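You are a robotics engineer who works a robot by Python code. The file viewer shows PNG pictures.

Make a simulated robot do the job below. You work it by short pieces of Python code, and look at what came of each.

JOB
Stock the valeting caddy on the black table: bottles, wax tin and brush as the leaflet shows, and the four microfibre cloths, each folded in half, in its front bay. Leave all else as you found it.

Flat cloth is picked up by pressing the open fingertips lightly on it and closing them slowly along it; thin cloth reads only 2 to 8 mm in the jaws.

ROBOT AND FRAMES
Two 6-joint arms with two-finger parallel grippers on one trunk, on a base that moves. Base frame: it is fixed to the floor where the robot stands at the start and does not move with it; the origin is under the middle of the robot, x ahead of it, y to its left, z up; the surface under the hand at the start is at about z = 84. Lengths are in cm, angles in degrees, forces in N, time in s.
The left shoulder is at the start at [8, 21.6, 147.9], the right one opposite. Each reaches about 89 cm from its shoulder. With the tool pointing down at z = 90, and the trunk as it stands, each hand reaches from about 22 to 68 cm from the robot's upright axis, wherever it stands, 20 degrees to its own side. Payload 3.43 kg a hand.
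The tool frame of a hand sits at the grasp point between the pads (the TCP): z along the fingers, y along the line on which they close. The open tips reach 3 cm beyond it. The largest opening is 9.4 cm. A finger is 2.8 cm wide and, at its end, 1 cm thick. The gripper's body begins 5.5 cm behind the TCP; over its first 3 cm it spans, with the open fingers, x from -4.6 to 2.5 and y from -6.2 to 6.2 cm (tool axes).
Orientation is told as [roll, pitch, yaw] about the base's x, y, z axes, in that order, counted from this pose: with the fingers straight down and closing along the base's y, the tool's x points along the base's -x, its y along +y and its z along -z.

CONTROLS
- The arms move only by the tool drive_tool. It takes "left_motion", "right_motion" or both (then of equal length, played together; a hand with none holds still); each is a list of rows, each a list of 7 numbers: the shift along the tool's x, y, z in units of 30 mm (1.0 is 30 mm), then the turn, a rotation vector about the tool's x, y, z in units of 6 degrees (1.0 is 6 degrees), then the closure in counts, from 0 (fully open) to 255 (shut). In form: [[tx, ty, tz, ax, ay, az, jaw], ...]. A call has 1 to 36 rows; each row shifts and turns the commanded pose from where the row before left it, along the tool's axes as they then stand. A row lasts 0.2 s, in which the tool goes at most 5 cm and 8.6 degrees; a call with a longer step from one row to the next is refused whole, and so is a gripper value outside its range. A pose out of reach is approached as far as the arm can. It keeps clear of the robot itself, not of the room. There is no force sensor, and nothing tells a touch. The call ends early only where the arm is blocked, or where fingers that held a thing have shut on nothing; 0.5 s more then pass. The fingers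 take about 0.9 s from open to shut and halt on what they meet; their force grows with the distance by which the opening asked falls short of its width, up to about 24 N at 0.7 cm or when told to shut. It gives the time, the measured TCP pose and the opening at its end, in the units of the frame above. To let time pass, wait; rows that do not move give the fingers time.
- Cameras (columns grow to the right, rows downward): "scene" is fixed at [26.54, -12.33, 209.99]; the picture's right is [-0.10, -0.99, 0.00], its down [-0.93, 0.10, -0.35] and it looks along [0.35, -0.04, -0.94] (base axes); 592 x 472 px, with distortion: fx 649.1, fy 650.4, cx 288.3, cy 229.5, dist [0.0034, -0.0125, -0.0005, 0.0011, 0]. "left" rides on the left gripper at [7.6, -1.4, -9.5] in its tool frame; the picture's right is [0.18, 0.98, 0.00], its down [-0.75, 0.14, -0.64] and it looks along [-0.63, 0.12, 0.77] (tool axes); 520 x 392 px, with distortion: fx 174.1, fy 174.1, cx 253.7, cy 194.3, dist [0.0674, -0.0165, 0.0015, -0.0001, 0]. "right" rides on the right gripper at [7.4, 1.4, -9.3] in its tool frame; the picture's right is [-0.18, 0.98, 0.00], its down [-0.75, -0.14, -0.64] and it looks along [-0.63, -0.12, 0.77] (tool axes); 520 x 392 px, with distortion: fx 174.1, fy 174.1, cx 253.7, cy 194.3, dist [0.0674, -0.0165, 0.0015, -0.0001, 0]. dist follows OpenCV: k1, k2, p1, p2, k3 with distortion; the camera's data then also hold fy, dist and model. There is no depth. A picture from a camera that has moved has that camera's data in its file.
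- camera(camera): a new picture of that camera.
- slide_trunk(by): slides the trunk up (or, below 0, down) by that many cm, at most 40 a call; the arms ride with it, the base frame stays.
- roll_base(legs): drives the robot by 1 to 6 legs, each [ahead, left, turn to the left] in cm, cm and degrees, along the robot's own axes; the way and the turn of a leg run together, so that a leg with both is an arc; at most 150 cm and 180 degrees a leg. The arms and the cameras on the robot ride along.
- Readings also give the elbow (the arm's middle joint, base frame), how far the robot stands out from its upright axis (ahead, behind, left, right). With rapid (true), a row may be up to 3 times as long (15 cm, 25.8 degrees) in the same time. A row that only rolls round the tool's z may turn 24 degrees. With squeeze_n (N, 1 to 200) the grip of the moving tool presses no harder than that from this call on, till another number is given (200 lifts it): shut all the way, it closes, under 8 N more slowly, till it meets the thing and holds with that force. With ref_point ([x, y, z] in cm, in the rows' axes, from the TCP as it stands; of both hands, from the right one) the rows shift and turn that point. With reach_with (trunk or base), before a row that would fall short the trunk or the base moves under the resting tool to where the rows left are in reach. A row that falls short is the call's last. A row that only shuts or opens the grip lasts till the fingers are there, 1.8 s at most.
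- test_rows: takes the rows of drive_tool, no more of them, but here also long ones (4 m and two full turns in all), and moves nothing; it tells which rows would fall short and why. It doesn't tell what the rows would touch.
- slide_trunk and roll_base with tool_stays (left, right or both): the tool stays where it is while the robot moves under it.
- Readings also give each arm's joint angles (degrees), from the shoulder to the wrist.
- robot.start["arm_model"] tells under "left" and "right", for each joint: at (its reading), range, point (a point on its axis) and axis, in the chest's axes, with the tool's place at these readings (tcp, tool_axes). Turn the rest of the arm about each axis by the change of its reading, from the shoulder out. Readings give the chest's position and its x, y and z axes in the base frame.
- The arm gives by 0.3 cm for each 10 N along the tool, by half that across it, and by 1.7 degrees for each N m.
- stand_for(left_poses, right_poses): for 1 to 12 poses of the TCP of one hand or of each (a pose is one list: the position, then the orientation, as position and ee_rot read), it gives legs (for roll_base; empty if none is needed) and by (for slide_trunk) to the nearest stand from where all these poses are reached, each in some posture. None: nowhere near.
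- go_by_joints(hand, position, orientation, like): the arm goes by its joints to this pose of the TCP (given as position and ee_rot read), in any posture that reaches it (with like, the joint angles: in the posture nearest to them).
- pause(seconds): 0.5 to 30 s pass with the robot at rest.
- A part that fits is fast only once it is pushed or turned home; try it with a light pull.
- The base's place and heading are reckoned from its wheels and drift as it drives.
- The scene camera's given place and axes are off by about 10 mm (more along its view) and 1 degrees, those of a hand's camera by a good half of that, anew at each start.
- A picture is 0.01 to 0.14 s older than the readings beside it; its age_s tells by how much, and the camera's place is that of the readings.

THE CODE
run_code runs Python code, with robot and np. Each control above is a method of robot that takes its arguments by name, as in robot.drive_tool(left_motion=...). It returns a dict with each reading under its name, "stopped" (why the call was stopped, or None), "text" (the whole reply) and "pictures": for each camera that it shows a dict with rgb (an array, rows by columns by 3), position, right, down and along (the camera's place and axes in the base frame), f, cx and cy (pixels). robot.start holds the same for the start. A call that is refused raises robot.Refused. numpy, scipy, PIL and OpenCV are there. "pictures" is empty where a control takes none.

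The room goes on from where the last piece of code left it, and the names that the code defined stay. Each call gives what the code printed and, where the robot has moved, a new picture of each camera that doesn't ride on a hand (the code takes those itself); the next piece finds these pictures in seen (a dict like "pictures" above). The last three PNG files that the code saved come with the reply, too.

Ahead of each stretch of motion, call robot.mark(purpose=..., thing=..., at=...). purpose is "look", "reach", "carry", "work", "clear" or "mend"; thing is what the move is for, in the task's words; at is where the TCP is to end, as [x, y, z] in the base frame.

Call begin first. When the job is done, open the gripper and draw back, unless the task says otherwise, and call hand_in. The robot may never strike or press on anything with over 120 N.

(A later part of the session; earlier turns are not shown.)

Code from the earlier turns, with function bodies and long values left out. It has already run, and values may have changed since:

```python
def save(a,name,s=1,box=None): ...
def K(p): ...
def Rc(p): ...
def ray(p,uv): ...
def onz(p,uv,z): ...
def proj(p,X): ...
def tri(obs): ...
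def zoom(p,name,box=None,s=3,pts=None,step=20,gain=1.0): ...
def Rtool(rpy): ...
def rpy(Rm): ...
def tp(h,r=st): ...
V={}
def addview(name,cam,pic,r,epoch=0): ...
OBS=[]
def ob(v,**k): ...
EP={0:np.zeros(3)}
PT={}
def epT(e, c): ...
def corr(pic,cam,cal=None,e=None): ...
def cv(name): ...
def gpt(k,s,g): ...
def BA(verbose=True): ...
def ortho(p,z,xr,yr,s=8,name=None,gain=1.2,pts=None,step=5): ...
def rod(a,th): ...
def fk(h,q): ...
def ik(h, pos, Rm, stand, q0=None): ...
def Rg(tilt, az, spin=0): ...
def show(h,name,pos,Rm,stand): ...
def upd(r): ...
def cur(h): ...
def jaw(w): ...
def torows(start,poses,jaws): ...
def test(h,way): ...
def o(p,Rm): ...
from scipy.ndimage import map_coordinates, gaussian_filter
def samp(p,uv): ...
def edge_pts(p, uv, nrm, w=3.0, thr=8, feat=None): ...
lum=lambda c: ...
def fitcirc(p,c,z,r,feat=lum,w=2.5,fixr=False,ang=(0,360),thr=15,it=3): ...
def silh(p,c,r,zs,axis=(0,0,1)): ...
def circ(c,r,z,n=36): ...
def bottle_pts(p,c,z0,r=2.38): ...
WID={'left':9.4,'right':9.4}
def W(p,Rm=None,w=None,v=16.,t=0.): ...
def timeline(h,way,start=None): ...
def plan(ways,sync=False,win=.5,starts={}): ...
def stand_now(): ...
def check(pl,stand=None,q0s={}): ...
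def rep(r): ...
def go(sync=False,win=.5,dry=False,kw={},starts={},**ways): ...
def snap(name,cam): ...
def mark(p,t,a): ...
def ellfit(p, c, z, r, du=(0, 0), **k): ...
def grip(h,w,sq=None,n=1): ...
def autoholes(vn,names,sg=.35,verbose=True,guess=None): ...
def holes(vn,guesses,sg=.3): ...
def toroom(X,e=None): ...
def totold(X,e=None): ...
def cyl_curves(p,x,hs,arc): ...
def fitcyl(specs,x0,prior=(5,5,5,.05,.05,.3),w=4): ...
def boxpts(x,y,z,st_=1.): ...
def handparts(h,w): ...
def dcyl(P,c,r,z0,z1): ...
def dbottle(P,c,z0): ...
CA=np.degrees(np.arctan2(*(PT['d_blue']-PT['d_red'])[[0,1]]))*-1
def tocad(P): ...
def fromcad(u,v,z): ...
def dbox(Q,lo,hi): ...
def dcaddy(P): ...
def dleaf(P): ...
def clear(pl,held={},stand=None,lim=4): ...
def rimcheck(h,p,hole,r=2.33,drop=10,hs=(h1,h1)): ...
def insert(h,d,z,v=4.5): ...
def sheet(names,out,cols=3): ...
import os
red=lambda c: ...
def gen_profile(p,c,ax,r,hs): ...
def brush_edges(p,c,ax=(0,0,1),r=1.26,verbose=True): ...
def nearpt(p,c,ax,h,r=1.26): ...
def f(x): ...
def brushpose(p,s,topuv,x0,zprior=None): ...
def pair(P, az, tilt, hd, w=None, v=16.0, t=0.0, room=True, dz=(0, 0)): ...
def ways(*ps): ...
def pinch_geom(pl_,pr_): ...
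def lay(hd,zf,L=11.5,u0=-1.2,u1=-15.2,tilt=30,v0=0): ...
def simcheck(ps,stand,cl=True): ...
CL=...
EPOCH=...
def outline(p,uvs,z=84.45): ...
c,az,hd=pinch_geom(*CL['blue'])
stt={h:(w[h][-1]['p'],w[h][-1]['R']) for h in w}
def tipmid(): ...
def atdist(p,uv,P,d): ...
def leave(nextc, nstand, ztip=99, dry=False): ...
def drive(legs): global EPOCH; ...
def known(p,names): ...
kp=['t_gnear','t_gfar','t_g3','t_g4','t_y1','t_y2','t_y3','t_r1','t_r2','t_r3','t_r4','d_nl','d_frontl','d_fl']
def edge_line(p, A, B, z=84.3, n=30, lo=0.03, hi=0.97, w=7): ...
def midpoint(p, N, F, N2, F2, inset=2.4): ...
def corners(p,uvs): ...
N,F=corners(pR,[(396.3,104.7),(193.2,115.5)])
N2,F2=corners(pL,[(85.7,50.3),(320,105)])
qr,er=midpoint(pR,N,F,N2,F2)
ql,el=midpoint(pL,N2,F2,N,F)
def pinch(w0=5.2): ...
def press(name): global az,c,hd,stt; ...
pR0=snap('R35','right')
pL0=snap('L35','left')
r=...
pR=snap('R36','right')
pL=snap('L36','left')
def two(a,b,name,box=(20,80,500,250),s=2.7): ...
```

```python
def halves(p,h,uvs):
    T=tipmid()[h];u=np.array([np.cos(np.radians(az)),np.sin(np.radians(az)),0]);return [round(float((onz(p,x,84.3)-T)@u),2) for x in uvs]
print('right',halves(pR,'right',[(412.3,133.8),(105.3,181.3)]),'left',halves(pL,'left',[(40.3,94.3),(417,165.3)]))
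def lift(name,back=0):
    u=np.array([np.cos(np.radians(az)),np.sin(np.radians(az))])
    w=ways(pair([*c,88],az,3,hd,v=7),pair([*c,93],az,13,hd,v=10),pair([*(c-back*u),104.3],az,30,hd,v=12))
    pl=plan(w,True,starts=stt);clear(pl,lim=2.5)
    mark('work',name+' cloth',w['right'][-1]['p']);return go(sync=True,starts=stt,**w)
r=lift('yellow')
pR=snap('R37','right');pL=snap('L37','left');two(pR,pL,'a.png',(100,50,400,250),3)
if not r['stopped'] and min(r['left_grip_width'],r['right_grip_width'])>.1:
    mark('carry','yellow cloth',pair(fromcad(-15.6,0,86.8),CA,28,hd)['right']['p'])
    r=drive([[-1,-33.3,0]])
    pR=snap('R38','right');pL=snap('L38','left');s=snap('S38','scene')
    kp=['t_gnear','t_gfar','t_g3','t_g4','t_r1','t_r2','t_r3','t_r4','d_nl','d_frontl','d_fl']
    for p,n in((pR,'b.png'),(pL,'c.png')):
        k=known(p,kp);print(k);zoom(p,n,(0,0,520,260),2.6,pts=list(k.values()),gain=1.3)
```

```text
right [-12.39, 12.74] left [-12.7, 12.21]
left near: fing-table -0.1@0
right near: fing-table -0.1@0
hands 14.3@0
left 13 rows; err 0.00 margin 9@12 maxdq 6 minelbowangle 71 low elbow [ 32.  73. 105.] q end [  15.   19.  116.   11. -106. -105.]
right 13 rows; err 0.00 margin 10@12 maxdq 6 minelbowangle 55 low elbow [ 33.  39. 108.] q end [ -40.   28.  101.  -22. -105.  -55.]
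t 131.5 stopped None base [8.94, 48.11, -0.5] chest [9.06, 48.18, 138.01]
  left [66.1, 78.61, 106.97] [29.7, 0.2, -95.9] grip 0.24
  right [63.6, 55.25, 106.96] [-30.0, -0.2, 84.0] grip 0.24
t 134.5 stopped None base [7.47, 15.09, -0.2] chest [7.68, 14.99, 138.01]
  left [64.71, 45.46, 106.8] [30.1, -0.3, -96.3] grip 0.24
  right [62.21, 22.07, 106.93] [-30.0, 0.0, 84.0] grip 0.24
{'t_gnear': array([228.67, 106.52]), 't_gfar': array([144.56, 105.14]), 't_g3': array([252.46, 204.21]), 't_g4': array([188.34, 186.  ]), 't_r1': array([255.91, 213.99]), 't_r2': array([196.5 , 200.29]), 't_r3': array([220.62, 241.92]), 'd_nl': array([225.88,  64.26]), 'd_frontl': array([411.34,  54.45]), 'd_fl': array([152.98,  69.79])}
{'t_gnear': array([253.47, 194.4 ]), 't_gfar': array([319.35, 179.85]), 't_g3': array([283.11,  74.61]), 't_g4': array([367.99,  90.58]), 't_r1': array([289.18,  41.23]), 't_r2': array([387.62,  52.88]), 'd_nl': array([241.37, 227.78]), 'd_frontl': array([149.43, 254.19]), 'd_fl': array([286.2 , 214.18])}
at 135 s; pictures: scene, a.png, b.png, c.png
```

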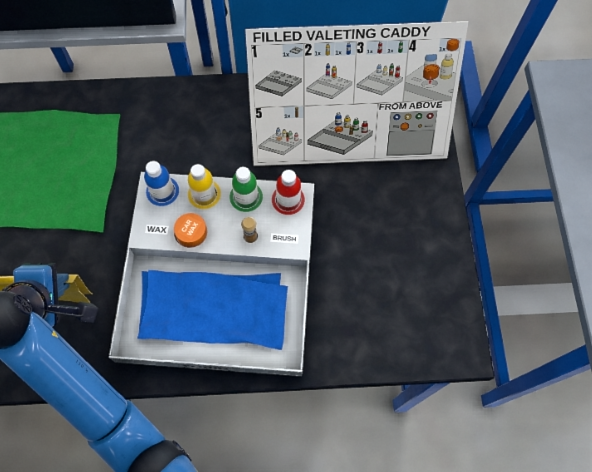

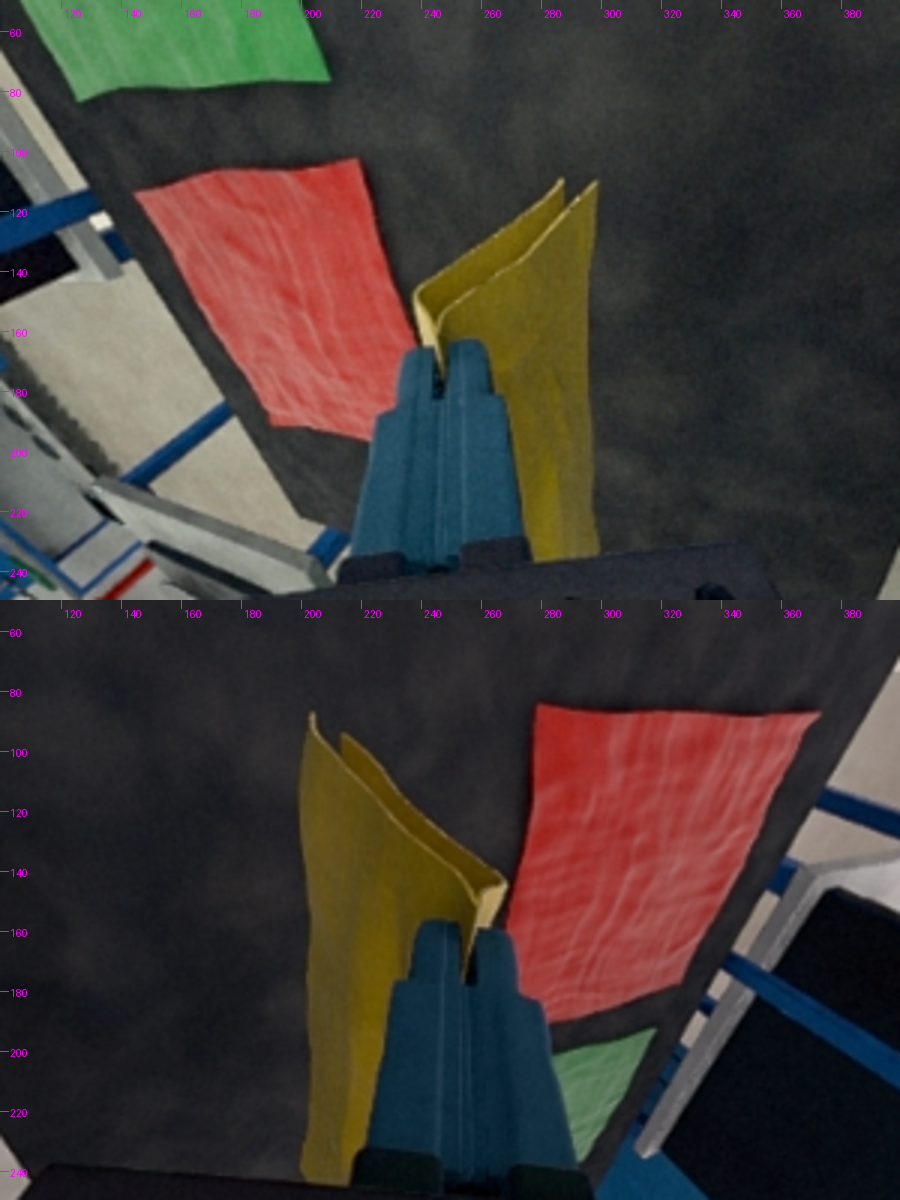

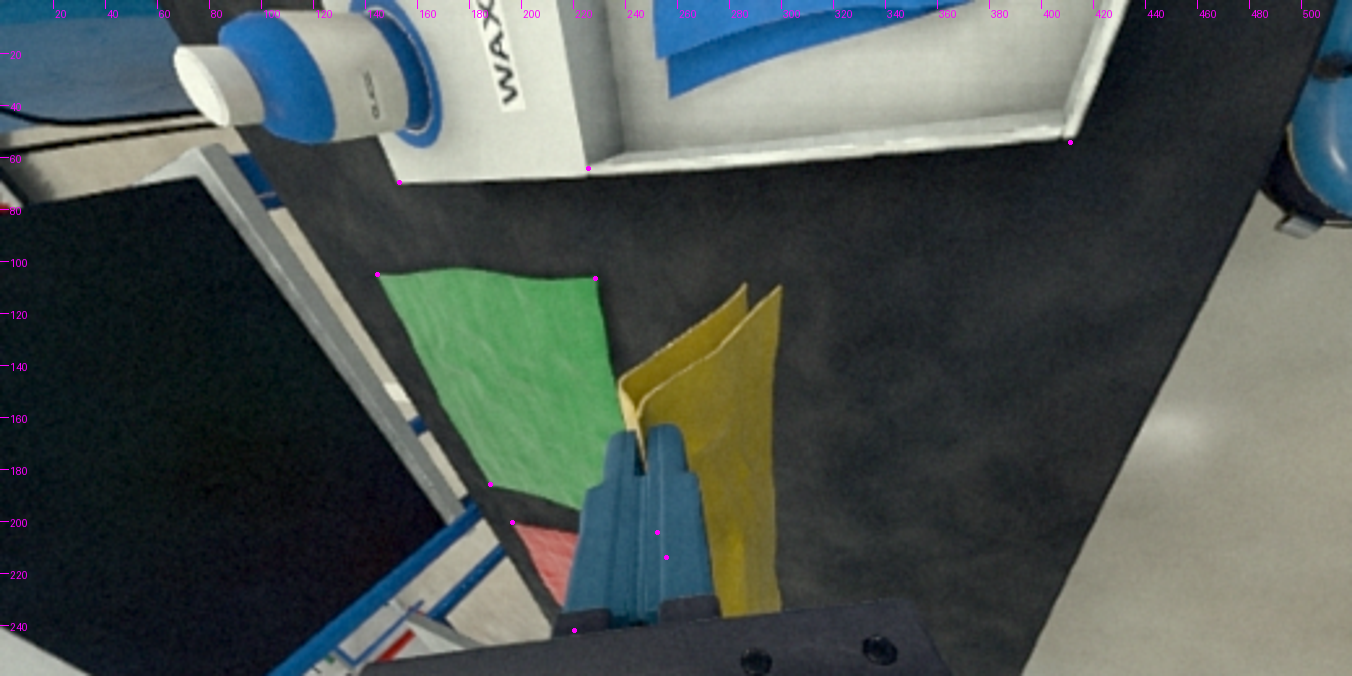

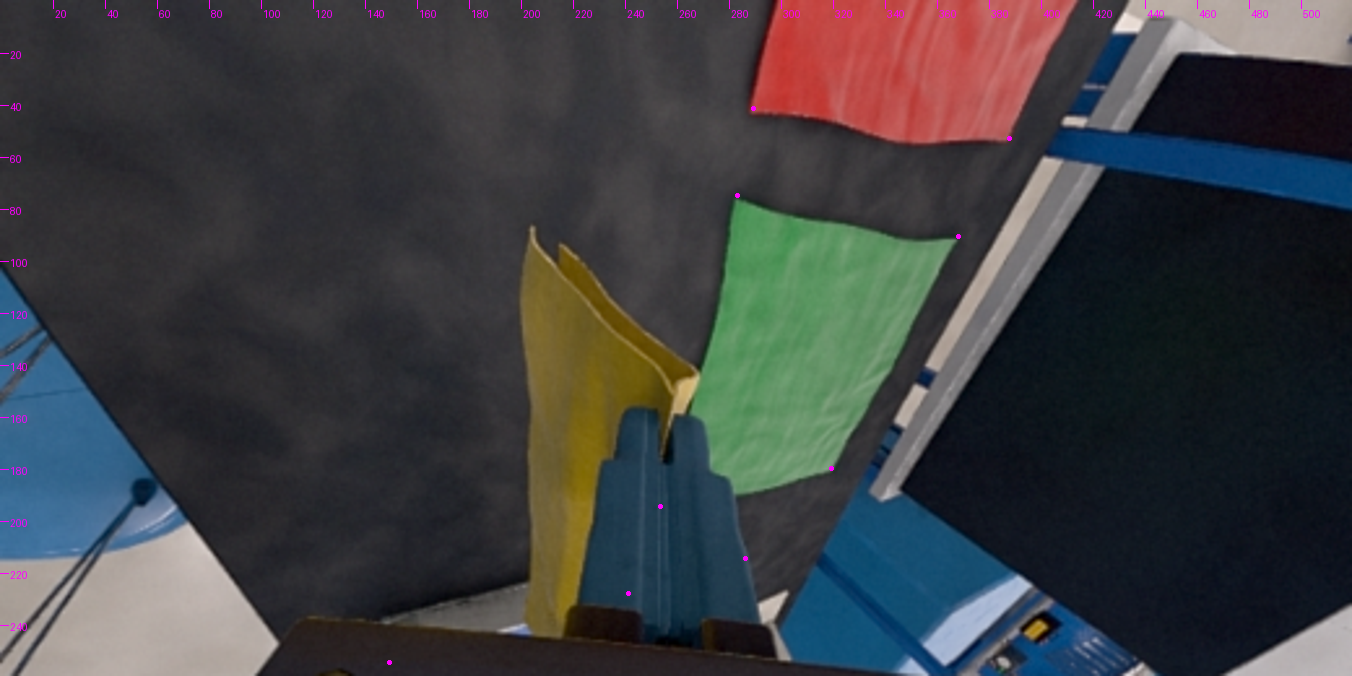

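```python
for a,b in(((141.3,270.3),(257,37)),((147.6,269.3),(251.5,21.7))):
    X,e=tri([(s,a),(pR,b)]);print(tocad(X),e)
def layin(name,ZF,LH=12.6,via=True,u0=-2.0,u1=-15.6):
    ps=([pair(fromcad(-7,24,104.5),az-2,30,hd,v=16)] if via else [])+[pair(fromcad(-4.6,1.5,104.5),CA,28,hd,v=18),pair(fromcad(-3.6,0,ZF+LH+3.0),CA,28,hd,v=9),pair(fromcad(u0,0,ZF+LH+.5),CA,28,hd,v=5),
        pair(fromcad(u0-2.2,0,ZF+LH-.6),CA,28,hd,v=5),pair(fromcad(-9.3,0,ZF+LH-4.6),CA,28,hd,v=7),pair(fromcad(u1,0,ZF+1.2),CA,28,hd,v=7)]
    w=ways(*ps);pl=plan(w,True);clear(pl,lim=2.5)
    mark('carry',name+' cloth',w['right'][-1]['p']);return go(sync=True,**w)
r=layin('yellow',85.4)
pR=snap('R39','right');pL=snap('L39','left');s=snap('S39','scene')
zoom(pR,'a.png',(60,60,380,260),3,gain=1.1);zoom(pL,'b.png',(120,50,440,250),3,gain=1.1);zoom(s,'c.png',(90,220,330,390),5)
```

```text
[[-3.47 15.36 85.28]] [array([0.3, 0.3]), array([-0.4,  0.7])]
[[-3.58 13.81 86.65]] [array([0.2, 0.2]), array([-0.3,  0.5])]
left near: fing-caddy 1.3@31, fing-table 1.8@31
right near: fing-caddy 1.3@31, fing-table 1.8@31
hands 14.3@8
left 32 rows; err 0.01 margin 9@0 maxdq 5 minelbowangle 86 low elbow [ 22.  32. 103.] q end [-37.   7.  98. -12. -80. -64.]
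right 32 rows; err 0.01 margin 6@10 maxdq 5 minelbowangle 102 low elbow [ 16.  -7. 102.] q end [  8. -12. 119.  -1. -79. -88.]
t 141.6 stopped None base [7.47, 15.09, -0.2] chest [7.64, 14.65, 138.01]
  left [56.7, 10.42, 89.22] [28.2, 0.0, -100.8] grip 0.24
  right [52.3, -12.69, 89.21] [-27.9, 0.0, 79.1] grip 0.24
at 142 s; pictures: scene, a.png, b.png, c.png
```

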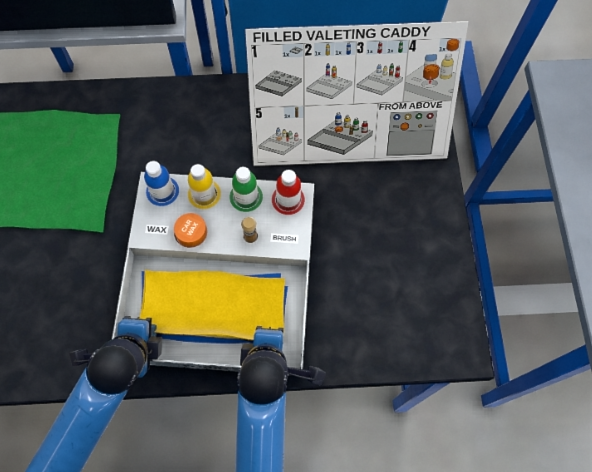

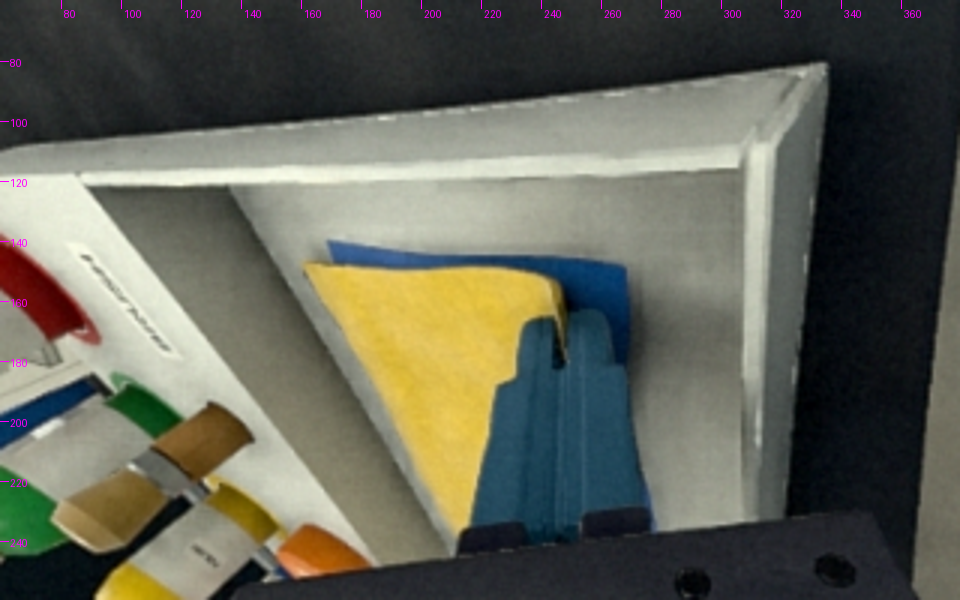

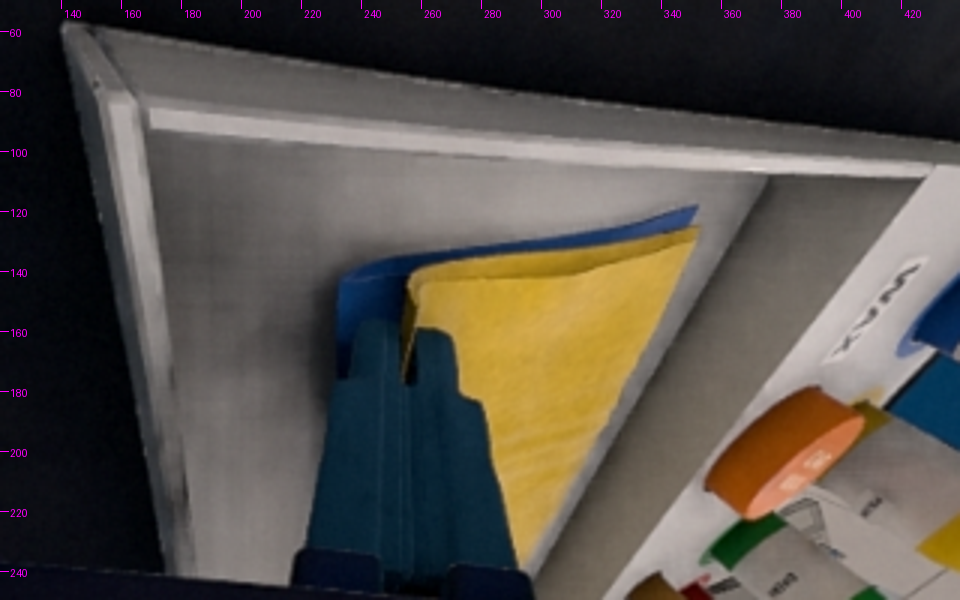

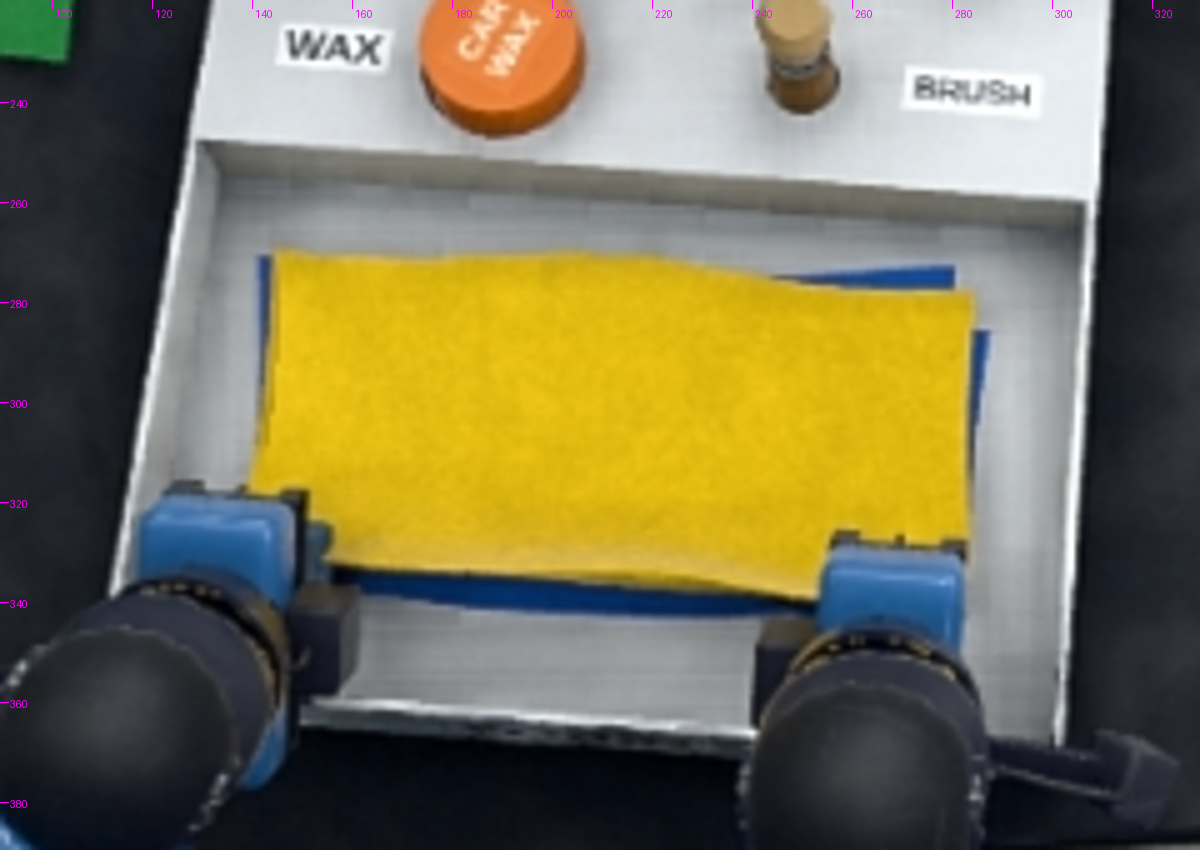

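```python
def plane(p,a,b):
    o1,d1=ray(p,a);_,d2=ray(p,b);n=np.cross(d1,d2);n/=np.linalg.norm(n);return n,n@o1
PLN=[plane(cv('L30'),(55,178),(0,233)),plane(cv('L38'),(55,188),(0,246)),plane(cv('R32'),(432,172),(460,199))]
for z in(30,55,80):
    A=np.array([n[:2] for n,d in PLN]);b=np.array([d-n[2]*z for n,d in PLN]);x=np.linalg.lstsq(A,b,rcond=None)[0];print('stay at z',z,x-[7.8,14.8],A@x-b)
for n,stand in(('green',(29,32,0,138)),('green',(30,33,0,138)),('red',(31,60,0,138)),('red',(32,59,0,138))):
    c2,az2,hd2=pinch_geom(*CL[n]);print(n,stand)
    simcheck([pair([*c2,99],az2,16,hd2,5),pair([*c2,87.5],az2,0,hd2,5),pair([*c2,83.85],az2,0,hd2,5),pair([*c2,88],az2,3,hd2,0),pair([*c2,93],az2,13,hd2,0),pair([c2[0]-5,c2[1],104.3],az2,30,hd2)],stand,n=='green')
```

```text
stay at z 30 [31.68 -2.32] [-0.72  0.72 -0.03]
stay at z 55 [24.41 -1.53] [-0.15  0.15 -0.01]
stay at z 80 [17.13 -0.74] [ 0.41 -0.41  0.02]
green (29, 32, 0, 138)
left 14 rows; err 0.01 margin 14@13 maxdq 16 minelbowangle 30 low elbow [ 55.  49. 107.] q end [ -13.   25.  106.   -3. -101.  -85.]
right 14 rows; err 0.01 margin 11@13 maxdq 12 minelbowangle 49 low elbow [ 53.  15. 106.] q end [ -14.   22.  111.  -11. -104.  -74.]
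left near: fing-table 1.8@5
right near: fing-table 1.8@5, cam-blue 2.4@5
hands 13.4@2
green (30, 33, 0, 138)
left 14 rows; err 0.01 margin 13@13 maxdq 14 minelbowangle 36 low elbow [ 55.  50. 106.] q end [ -14.   24.  107.   -4. -102.  -84.]
right 14 rows; err 0.01 margin 10@13 maxdq 11 minelbowangle 54 low elbow [ 54.  15. 105.] q end [ -13.   20.  114.  -10. -105.  -75.]
left near: fing-table 1.8@5
right near: fing-table 1.8@5, cam-blue 2.4@5
hands 13.4@2
red (31, 60, 0, 138)
left 14 rows; err 0.01 margin 13@13 maxdq 13 minelbowangle 42 low elbow [ 56.  80. 106.] q end [  -6.   23.  110.   -2. -102.  -86.]
right 14 rows; err 0.01 margin 13@13 maxdq 15 minelbowangle 34 low elbow [ 57.  45. 107.] q end [ -19.   25.  106.  -10. -102.  -74.]
red (32, 59, 0, 138)
left 14 rows; err 0.01 margin 12@13 maxdq 12 minelbowangle 47 low elbow [ 57.  79. 106.] q end [  -5.   21.  112.   -2. -103.  -87.]
right 14 rows; err 0.01 margin 12@13 maxdq 13 minelbowangle 39 low elbow [ 57.  44. 107.] q end [ -21.   24.  107.  -11. -103.  -73.]
at 142 s; pictures: none, as the robot has not moved
```

```python
def crop(n,box,f,s=2.6): zoom(cv(n),f,box,s,gain=1.5)
for i,n in enumerate(('L26','L30','L34','L37','L39','L35')): crop(n,(0,0,150,392),f't{i}.png',1.8)
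sheet([f't{i}.png' for i in range(6)],'a.png',6)
for i,n in enumerate(('R26','R30','R34','R37','R39','R35')): crop(n,(370,0,520,392),f't{i}.png',1.8)
sheet([f't{i}.png' for i in range(6)],'b.png',6)
for i in range(6): os.remove(f't{i}.png')
zoom(cv('S7'),'c.png',(0,230,592,472),2.2,gain=1.3)
```

```text
at 142 s; pictures: a.png, b.png, c.png
```

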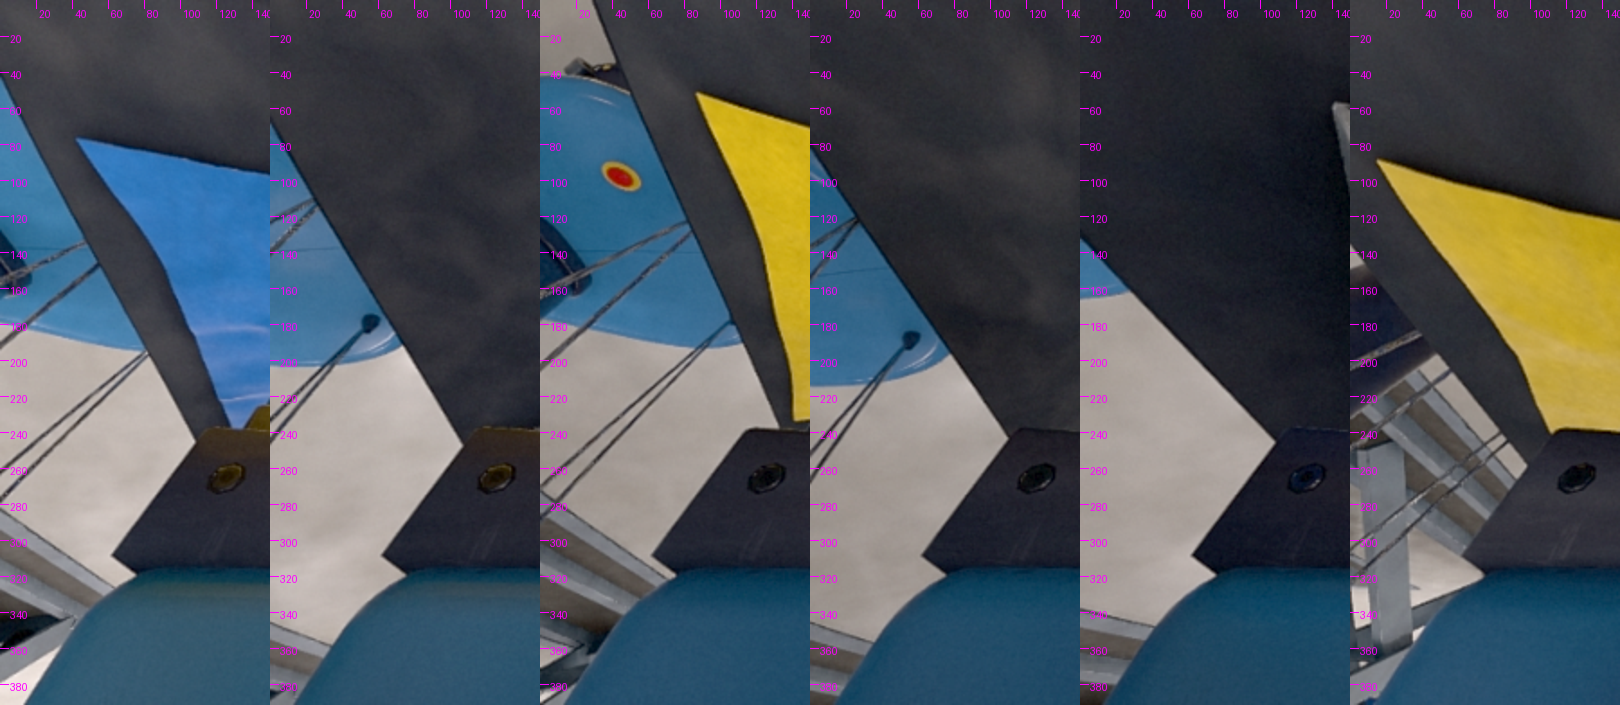

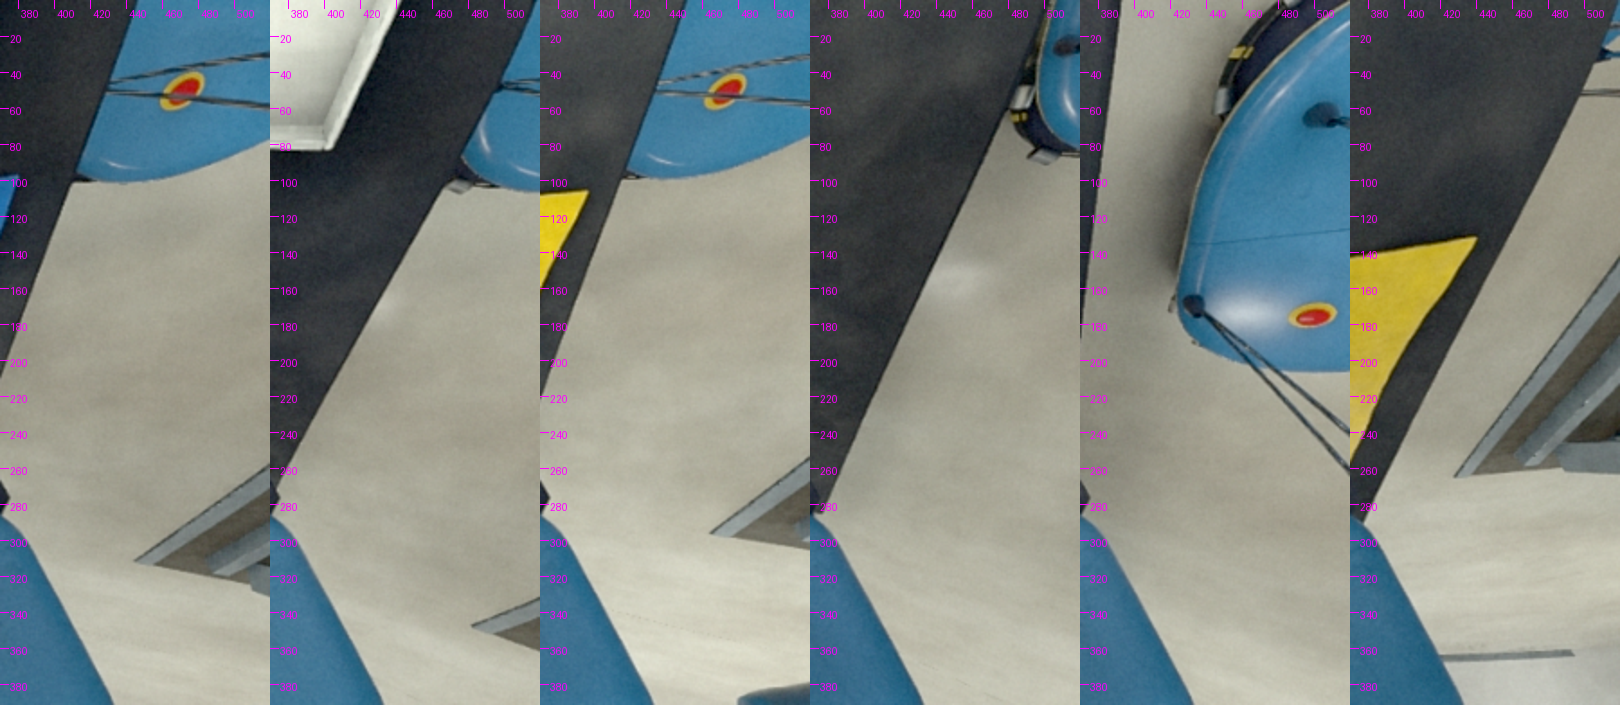

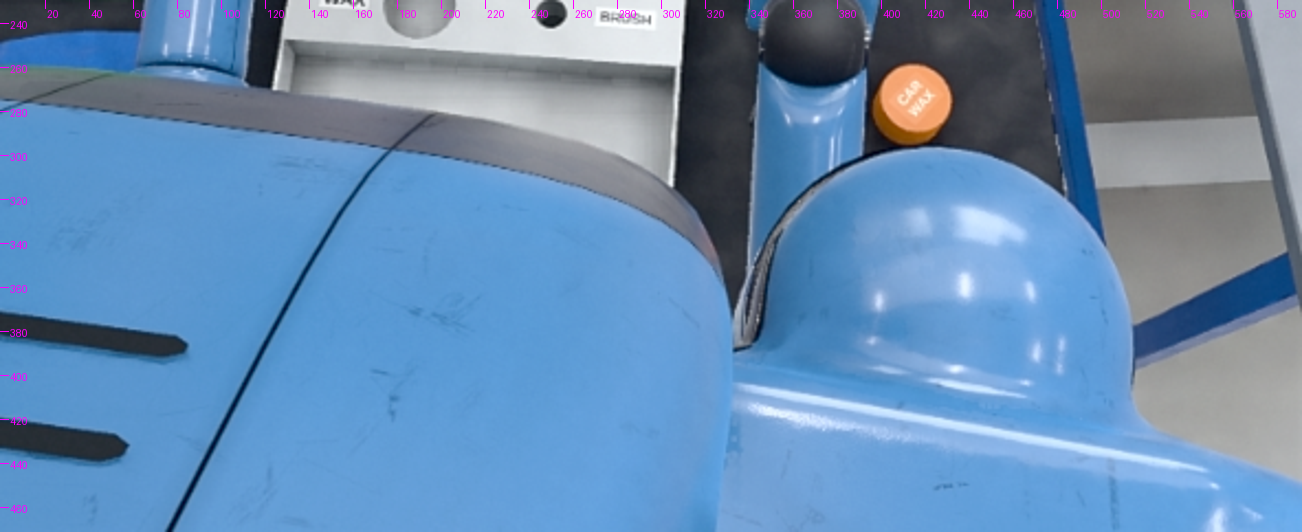

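```python
BASE={'26':(7.68,14.96),'34':(9.05,48.25),'39':(7.64,14.7)}
def rplane(n,a,b):
    v=V[n];p=corr(v['pic'],v['cam']);q=dict(p);q['position']=p['position']-[*BASE[n[1:]],0];return plane(q,a,b),q
for nm,obs in(('A',[('R39',(433,169),(519,239)),('R34',(434,46),(519,31)),('L34',(83,123),(0,163))]),('B',[('R39',(433,169),(519,260)),('R34',(434,50),(519,58)),('L34',(83,128),(0,204))]),
              ('A2',[('R39',(433,169),(519,239)),('R34',(434,50),(519,58)),('L34',(83,123),(0,163))]),('B2',[('R39',(433,169),(519,260)),('R34',(434,46),(519,31)),('L34',(83,128),(0,204))])):
    PLN=[rplane(*o_)[0] for o_ in obs]
    for z in(30,55,80,85):
        A=np.array([n[:2] for n,d in PLN]);b=np.array([d-n[2]*z for n,d in PLN]);x=np.linalg.lstsq(A,b,rcond=None)[0];print(nm,'z',z,x,A@x-b)
```

```text
A z 30 [22.4 10.3] [ 0.07 -0.13  0.1 ]
A z 55 [14.3  8.6] [-0.74  1.46 -1.11]
A z 80 [6.21 6.9 ] [-1.55  3.05 -2.32]
A z 85 [4.59 6.56] [-1.71  3.36 -2.57]
B z 30 [22.18 10.6 ] [-0.02  0.02 -0.01]
B z 55 [18.47  9.21] [ 0.99 -1.16  0.73]
B z 80 [14.76  7.81] [ 1.99 -2.34  1.47]
B z 85 [14.02  7.54] [ 2.19 -2.58  1.61]
A2 z 30 [22.45 10.32] [ 0.12 -0.16  0.09]
A2 z 55 [14.59 10.63] [ 0.72 -0.98  0.55]
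A2 z 80 [ 6.74 10.93] [ 1.32 -1.79  1.01]
A2 z 85 [ 5.17 10.99] [ 1.44 -1.95  1.1 ]
B2 z 30 [22.18 10.52] [-0.06  0.08 -0.07]
B2 z 55 [18.05  7.45] [-0.31  0.47 -0.38]
B2 z 80 [13.92  4.37] [-0.57  0.86 -0.69]
B2 z 85 [13.1   3.76] [-0.62  0.94 -0.75]
at 142 s; pictures: none, as the robot has not moved
```

```python
import itertools
BASE.update({'35':(8.9,48.13),'37':(9.06,48.18)})
cand=[[('R39',(433,169),(519,239)),('R39',(433,169),(519,260))],[('R34',(434,46),(519,31)),('R34',(434,50),(519,58))],[('L34',(83,123),(0,163)),('L34',(83,128),(0,204))]]
for idx in itertools.product((0,1),repeat=3):
    PLN=[rplane(*cand[k][i])[0] for k,i in enumerate(idx)];A=np.array([n[:2] for n,d in PLN]);b=np.array([d-n[2]*80 for n,d in PLN]);x=np.linalg.lstsq(A,b,rcond=None)[0];print(idx,x,np.abs(A@x-b).max().round(2))
for n,stand in(('green',(26,33,0,128)),('red',(27.5,59,0,128))):
    c2,az2,hd2=pinch_geom(*CL[n]);print(n,stand)
    simcheck([pair([*c2,89],az2,6,hd2,5),pair([*c2,83.85],az2,0,hd2,5),pair([*c2,88],az2,5,hd2,0),pair([c2[0]-5,c2[1],94.3],az2,30,hd2)],stand)
```

```text
(0, 0, 0) [6.21 6.9 ] 3.05
(0, 0, 1) [11.36  3.4 ] 0.21
(0, 1, 0) [ 6.74 10.93] 1.79
(0, 1, 1) [12.67  6.92] 3.83
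(1, 0, 0) [9.95 7.73] 4.01
(1, 0, 1) [13.92  4.37] 0.86
(1, 1, 0) [ 9.98 11.57] 0.2
(1, 1, 1) [14.76  7.81] 2.34
green (26, 33, 0, 128)
left 9 rows; err 0.01 margin 15@5 maxdq 16 minelbowangle 41 low elbow [54. 50. 98.] q end [-13.  29.  99.  -3. -98. -85.]
right 9 rows; err 0.01 margin 10@4 maxdq 12 minelbowangle 58 low elbow [52. 15. 97.] q end [ -12.   25.  105.  -10. -102.  -75.]
left near: fing-table 1.8@2
right near: fing-table 1.8@2, arm-caddy 1.9@8, cam-blue 2.0@3
hands 13.4@5
red (27.5, 59, 0, 128)
left 9 rows; err 0.01 margin 13@5 maxdq 14 minelbowangle 48 low elbow [55. 79. 97.] q end [ -4.  27. 102.  -2. -99. -88.]
right 9 rows; err 0.01 margin 15@5 maxdq 15 minelbowangle 40 low elbow [56. 44. 98.] q end [-19.  30.  97. -10. -98. -74.]
left near: fing-table 1.8@2
right near: fing-table 1.8@2
hands 14.5@2
at 142 s; pictures: none, as the robot has not moved
```

```python
mark('clear','yellow cloth',cur('right')[0]-9*cur('right')[1][:,2])
r=grip(['left','right'],2.0)
w2,legs,q=leave('green',(30,33,0),ztip=102);print(legs,q)
r=go(sync=True,**w2)
s=snap('S40','scene');zoom(s,'c.png',(90,220,330,390),5)
# clearance of the resting hands while the base drives
t={h:cur(h) for h in('left','right')};s0=stand_now()
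for k in(.25,.5,.75,1):
    d=np.array([legs[0][0],legs[0][1],0])*k;clear({h:([(t[h][0]+d,t[h][1])],[5.2]) for h in t},stand=(s0[0]+d[0],s0[1]+d[1],s0[2],s0[3]),lim=6)
```

```text
t 142.3 stopped None base [7.47, 15.09, -0.2] chest [7.64, 14.65, 138.01]
  left [56.72, 10.41, 89.19] [28.2, 0.0, -100.8] grip 2.04
  right [52.32, -12.7, 89.18] [-27.9, 0.0, 79.1] grip 2.04
left 14 rows; err 0.01 margin 9@10 maxdq 7 minelbowangle 82 low elbow [ 21.  32. 102.] q end [ -13.   38.   82.   -2. -104.  -85.]
right 14 rows; err 0.01 margin 4@10 maxdq 9 minelbowangle 91 low elbow [ 15.  -7. 102.] q end [  -9.   33.   91.   -5. -109.  -76.]
left near: fing-caddy 1.0@2, fing-table 1.6@0
right near: fing-caddy 1.0@2, fing-table 1.6@0
hands 13.4@13
[[22.16187122363574, 19.05978217640799, 0.3437705518714731]] [74.01 11.23]
left 14 rows; err 0.01 margin 9@10 maxdq 7 minelbowangle 82 low elbow [ 21.  32. 102.] q end [ -13.   38.   82.   -2. -104.  -85.]
right 14 rows; err 0.01 margin 4@10 maxdq 9 minelbowangle 91 low elbow [ 15.  -7. 102.] q end [  -9.   33.   91.   -5. -109.  -76.]
t 145.5 stopped None base [7.46, 15.09, -0.2] chest [7.64, 14.64, 138.01]
  left [74.61, 22.83, 104.95] [15.7, 0.3, -97.2] grip 5.04
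  right [71.6, 0.55, 104.95] [-16.1, 0.1, 83.2] grip 5.04
left near: 
right near: fing-blue 4.9@0
hands 13.2@0
left near: 
right near: fing-blue 3.5@0
hands 13.2@0
left near: 
right near: 
hands 13.2@0
left near: 
right near: 
hands 13.2@0
at 146 s; pictures: scene, c.png
```

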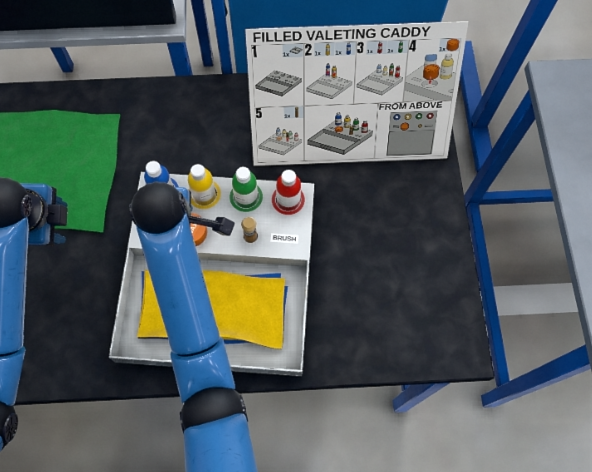

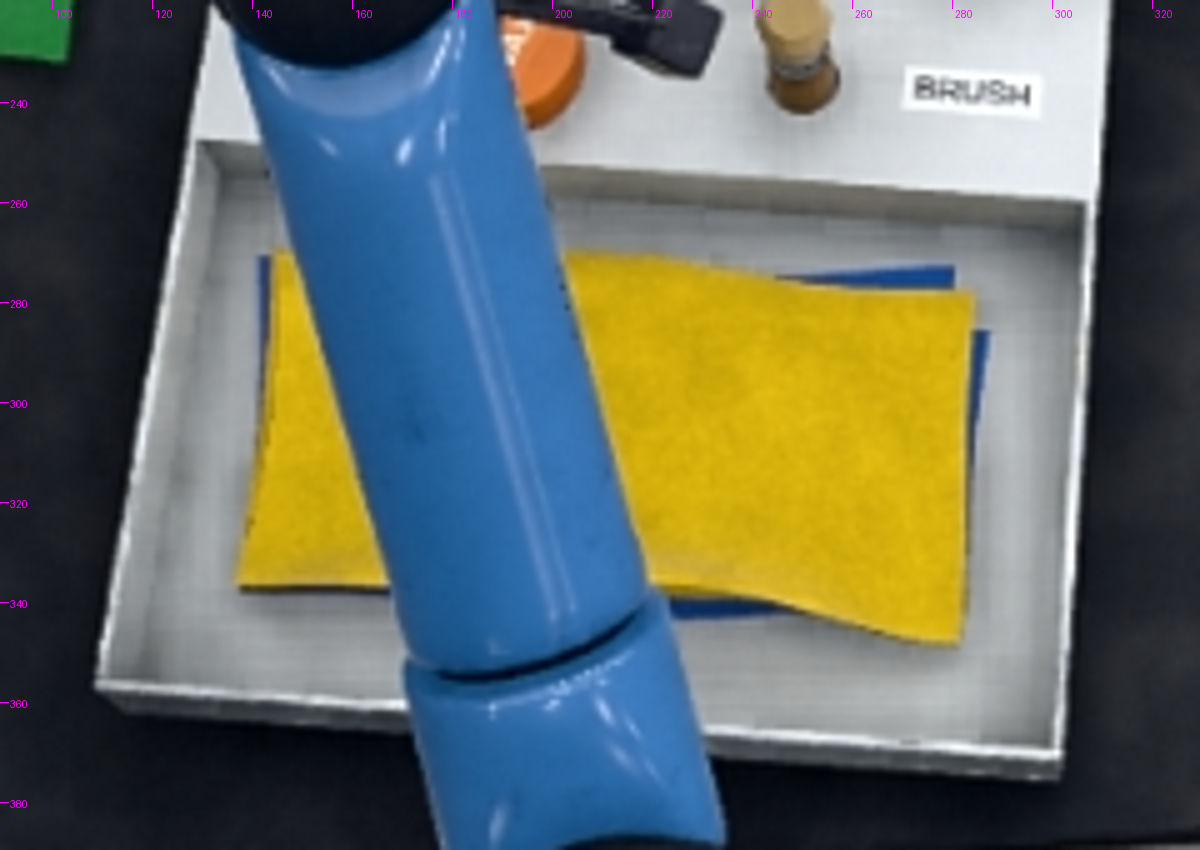

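```python
mark('reach','green cloth',[*CL['green'][1],87.2])
r=drive([[22,19,0]])
pR=snap('R41','right');pL=snap('L41','left')
kp=['t_gnear','t_gfar','t_g3','t_g4','t_r1','t_r2','t_r3','t_r4','d_nl','d_frontl','d_fl']
for p,n in((pR,'a.png'),(pL,'b.png')):
    k=known(p,kp);print(k);zoom(p,n,(0,0,520,260),2.6,pts=list(k.values()),gain=1.3)
```

```text
t 148.1 stopped None base [28.94, 33.6, -0.6] chest [29.08, 33.29, 138.01]
  left [96.05, 40.85, 104.88] [15.8, 0.2, -97.7] grip 5.04
  right [92.91, 18.54, 104.96] [-16.1, 0.2, 82.7] grip 5.04
{'t_gnear': array([382.41,  93.55]), 't_gfar': array([199.05, 114.52]), 't_g3': array([347.74, 228.04]), 't_g4': array([236.87, 217.07]), 't_r1': array([347.44, 239.35]), 't_r2': array([243.95, 233.1 ]), 'd_nl': array([498.42,   1.58]), 'd_fl': array([284.6 ,  41.24])}
{'t_gnear': array([148.23, 217.94]), 't_gfar': array([272.23, 208.05]), 't_g3': array([88.12, 36.11]), 't_g4': array([314.05,  83.72]), 't_r2': array([334.17,  15.4 ]), 'd_fl': array([208.08, 249.22])}
at 148 s; pictures: scene, a.png, b.png
```

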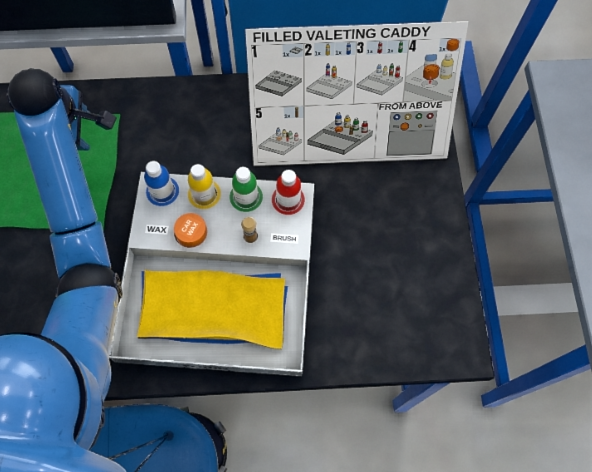

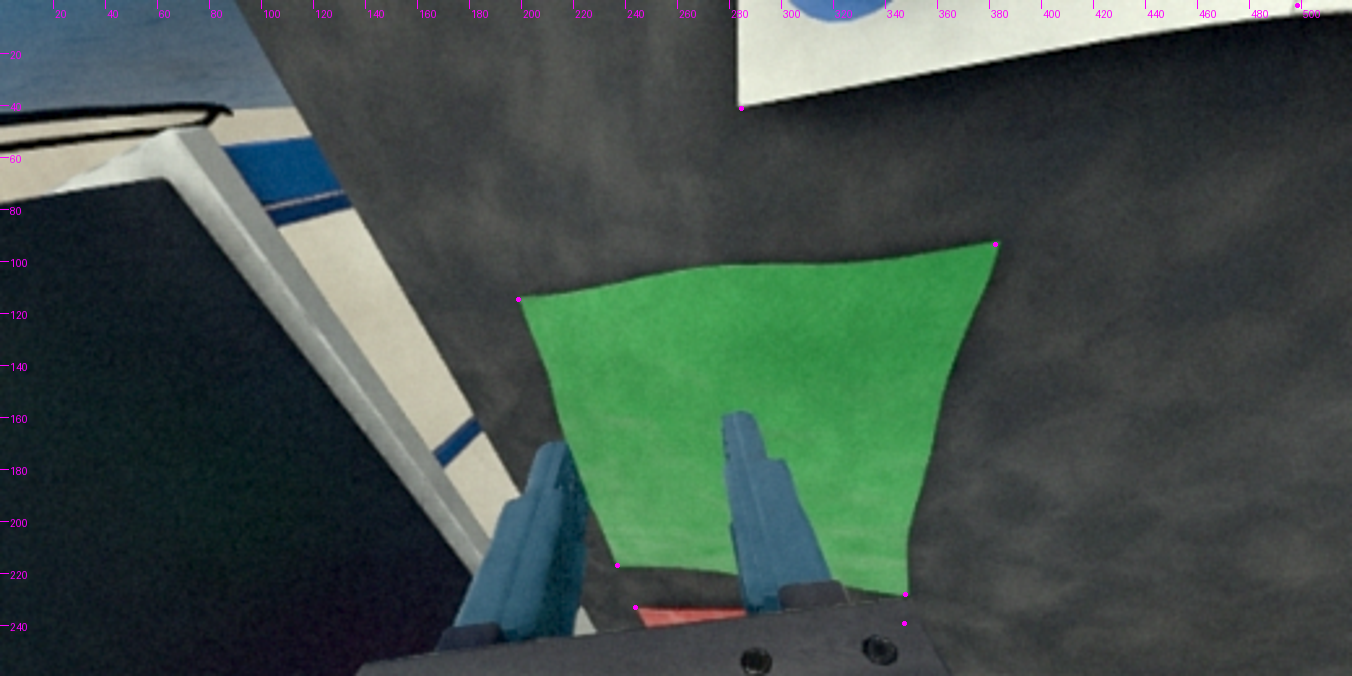

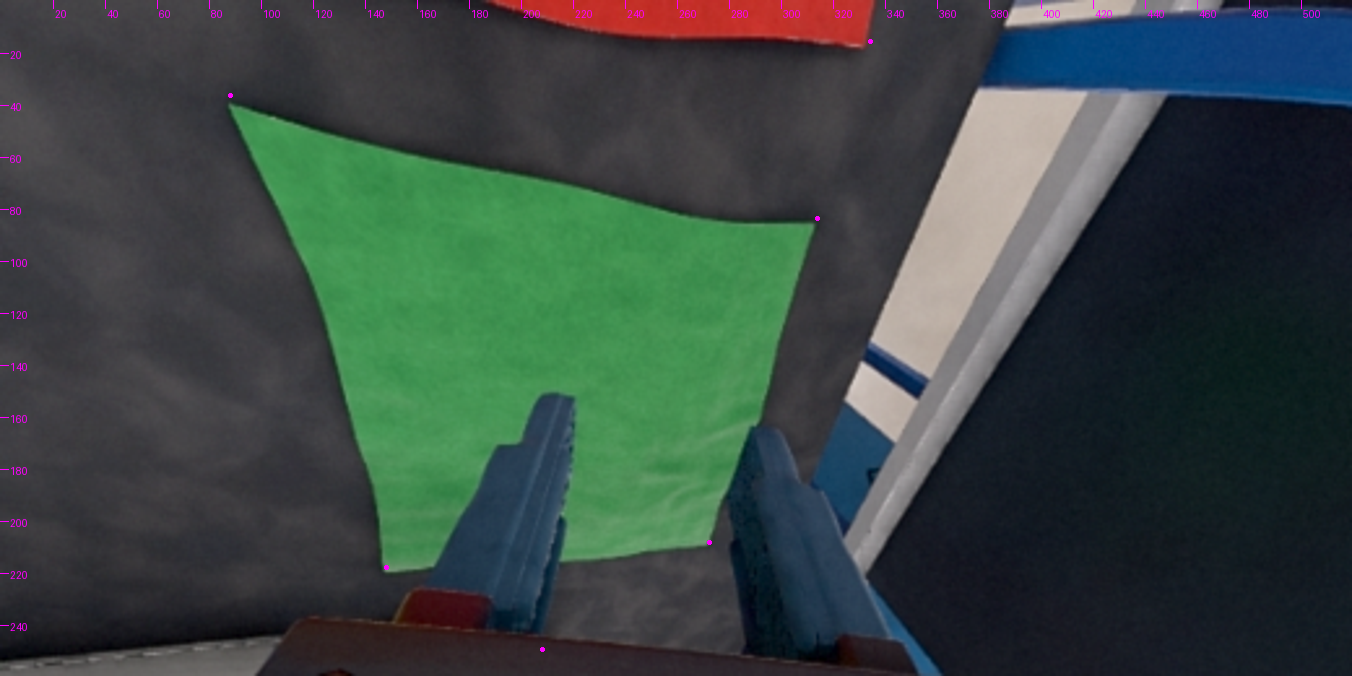

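```python
ob('R41',t_gnear=(383.7,92,.6),t_gfar=(199.2,113.7,.6),t_g3=(348.3,228,.8),t_g4=(237,217,.7),t_r2=(243.7,233,.8),d_fl=(283.3,40.3,.6))
ob('L41',t_g3=(87.5,39,.7),t_g4=(312.5,85,.6),t_gnear=(147,219,.7),t_gfar=(272,209,.7),t_r2=(332,17.3,.8))
BA(False);print(EP[EPOCH])
pR=cv('R41');pL=cv('L41')
N,F=corners(pR,[(383.7,92),(199.2,113.7)]);N2,F2=corners(pL,[(87.5,39),(312.5,85)]);print(N,F,N2,F2)
qr,er=midpoint(pR,N,F,N2,F2);ql,el=midpoint(pL,N2,F2,N,F)
CL['green']=(tuple(ql),tuple(qr))
ortho(pR,84.3,(76,118),(10,52),14,'a.png',pts=list(er)+[qr]);ortho(pL,84.3,(76,118),(10,52),14,'b.png',pts=list(el)+[ql]);sheet(['a.png','b.png'],'c.png',2);os.remove('a.png');os.remove('b.png')
c,az,hd=pinch_geom(*CL['green'])
w=ways(pair([*c,87.5],az,0,hd,5.2,v=14),pair([*c,85],az,0,hd,v=7),pair([*c,83.85],az,0,hd,v=2.5));pl=go(sync=True,dry=True,**w);clear(pl,lim=4)
```

```text
[ 0.07 -0.18  0.01]
[80.44 19.1  84.3 ] [108.47  15.19  84.3 ] [83.9  47.04 84.3 ] [111.8   43.14  84.3 ]
side 28.4 edge mid [94.37 16.59] by edge [94.66 18.97] by strip [94.77 18.96]
side 28.3 edge mid [97.8  44.67] by edge [97.52 42.29] by strip [97.76 42.26]
left 12 rows; err 0.26 margin 6@11 maxdq 10 minelbowangle 8 low elbow [ 62.  49. 112.] q end [-11.  59.   8.  -0. -68. -86.]
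right 12 rows; err 0.01 margin 6@0 maxdq 8 minelbowangle 43 low elbow [ 59.  15. 110.] q end [ -8.  42.  43.   0. -85. -75.]
every row is in reach
left near: fing-table -0.4@11
right near: fing-table -0.4@11, cam-blue 2.0@7
hands 13.3@0
at 148 s; pictures: scene, c.png
```

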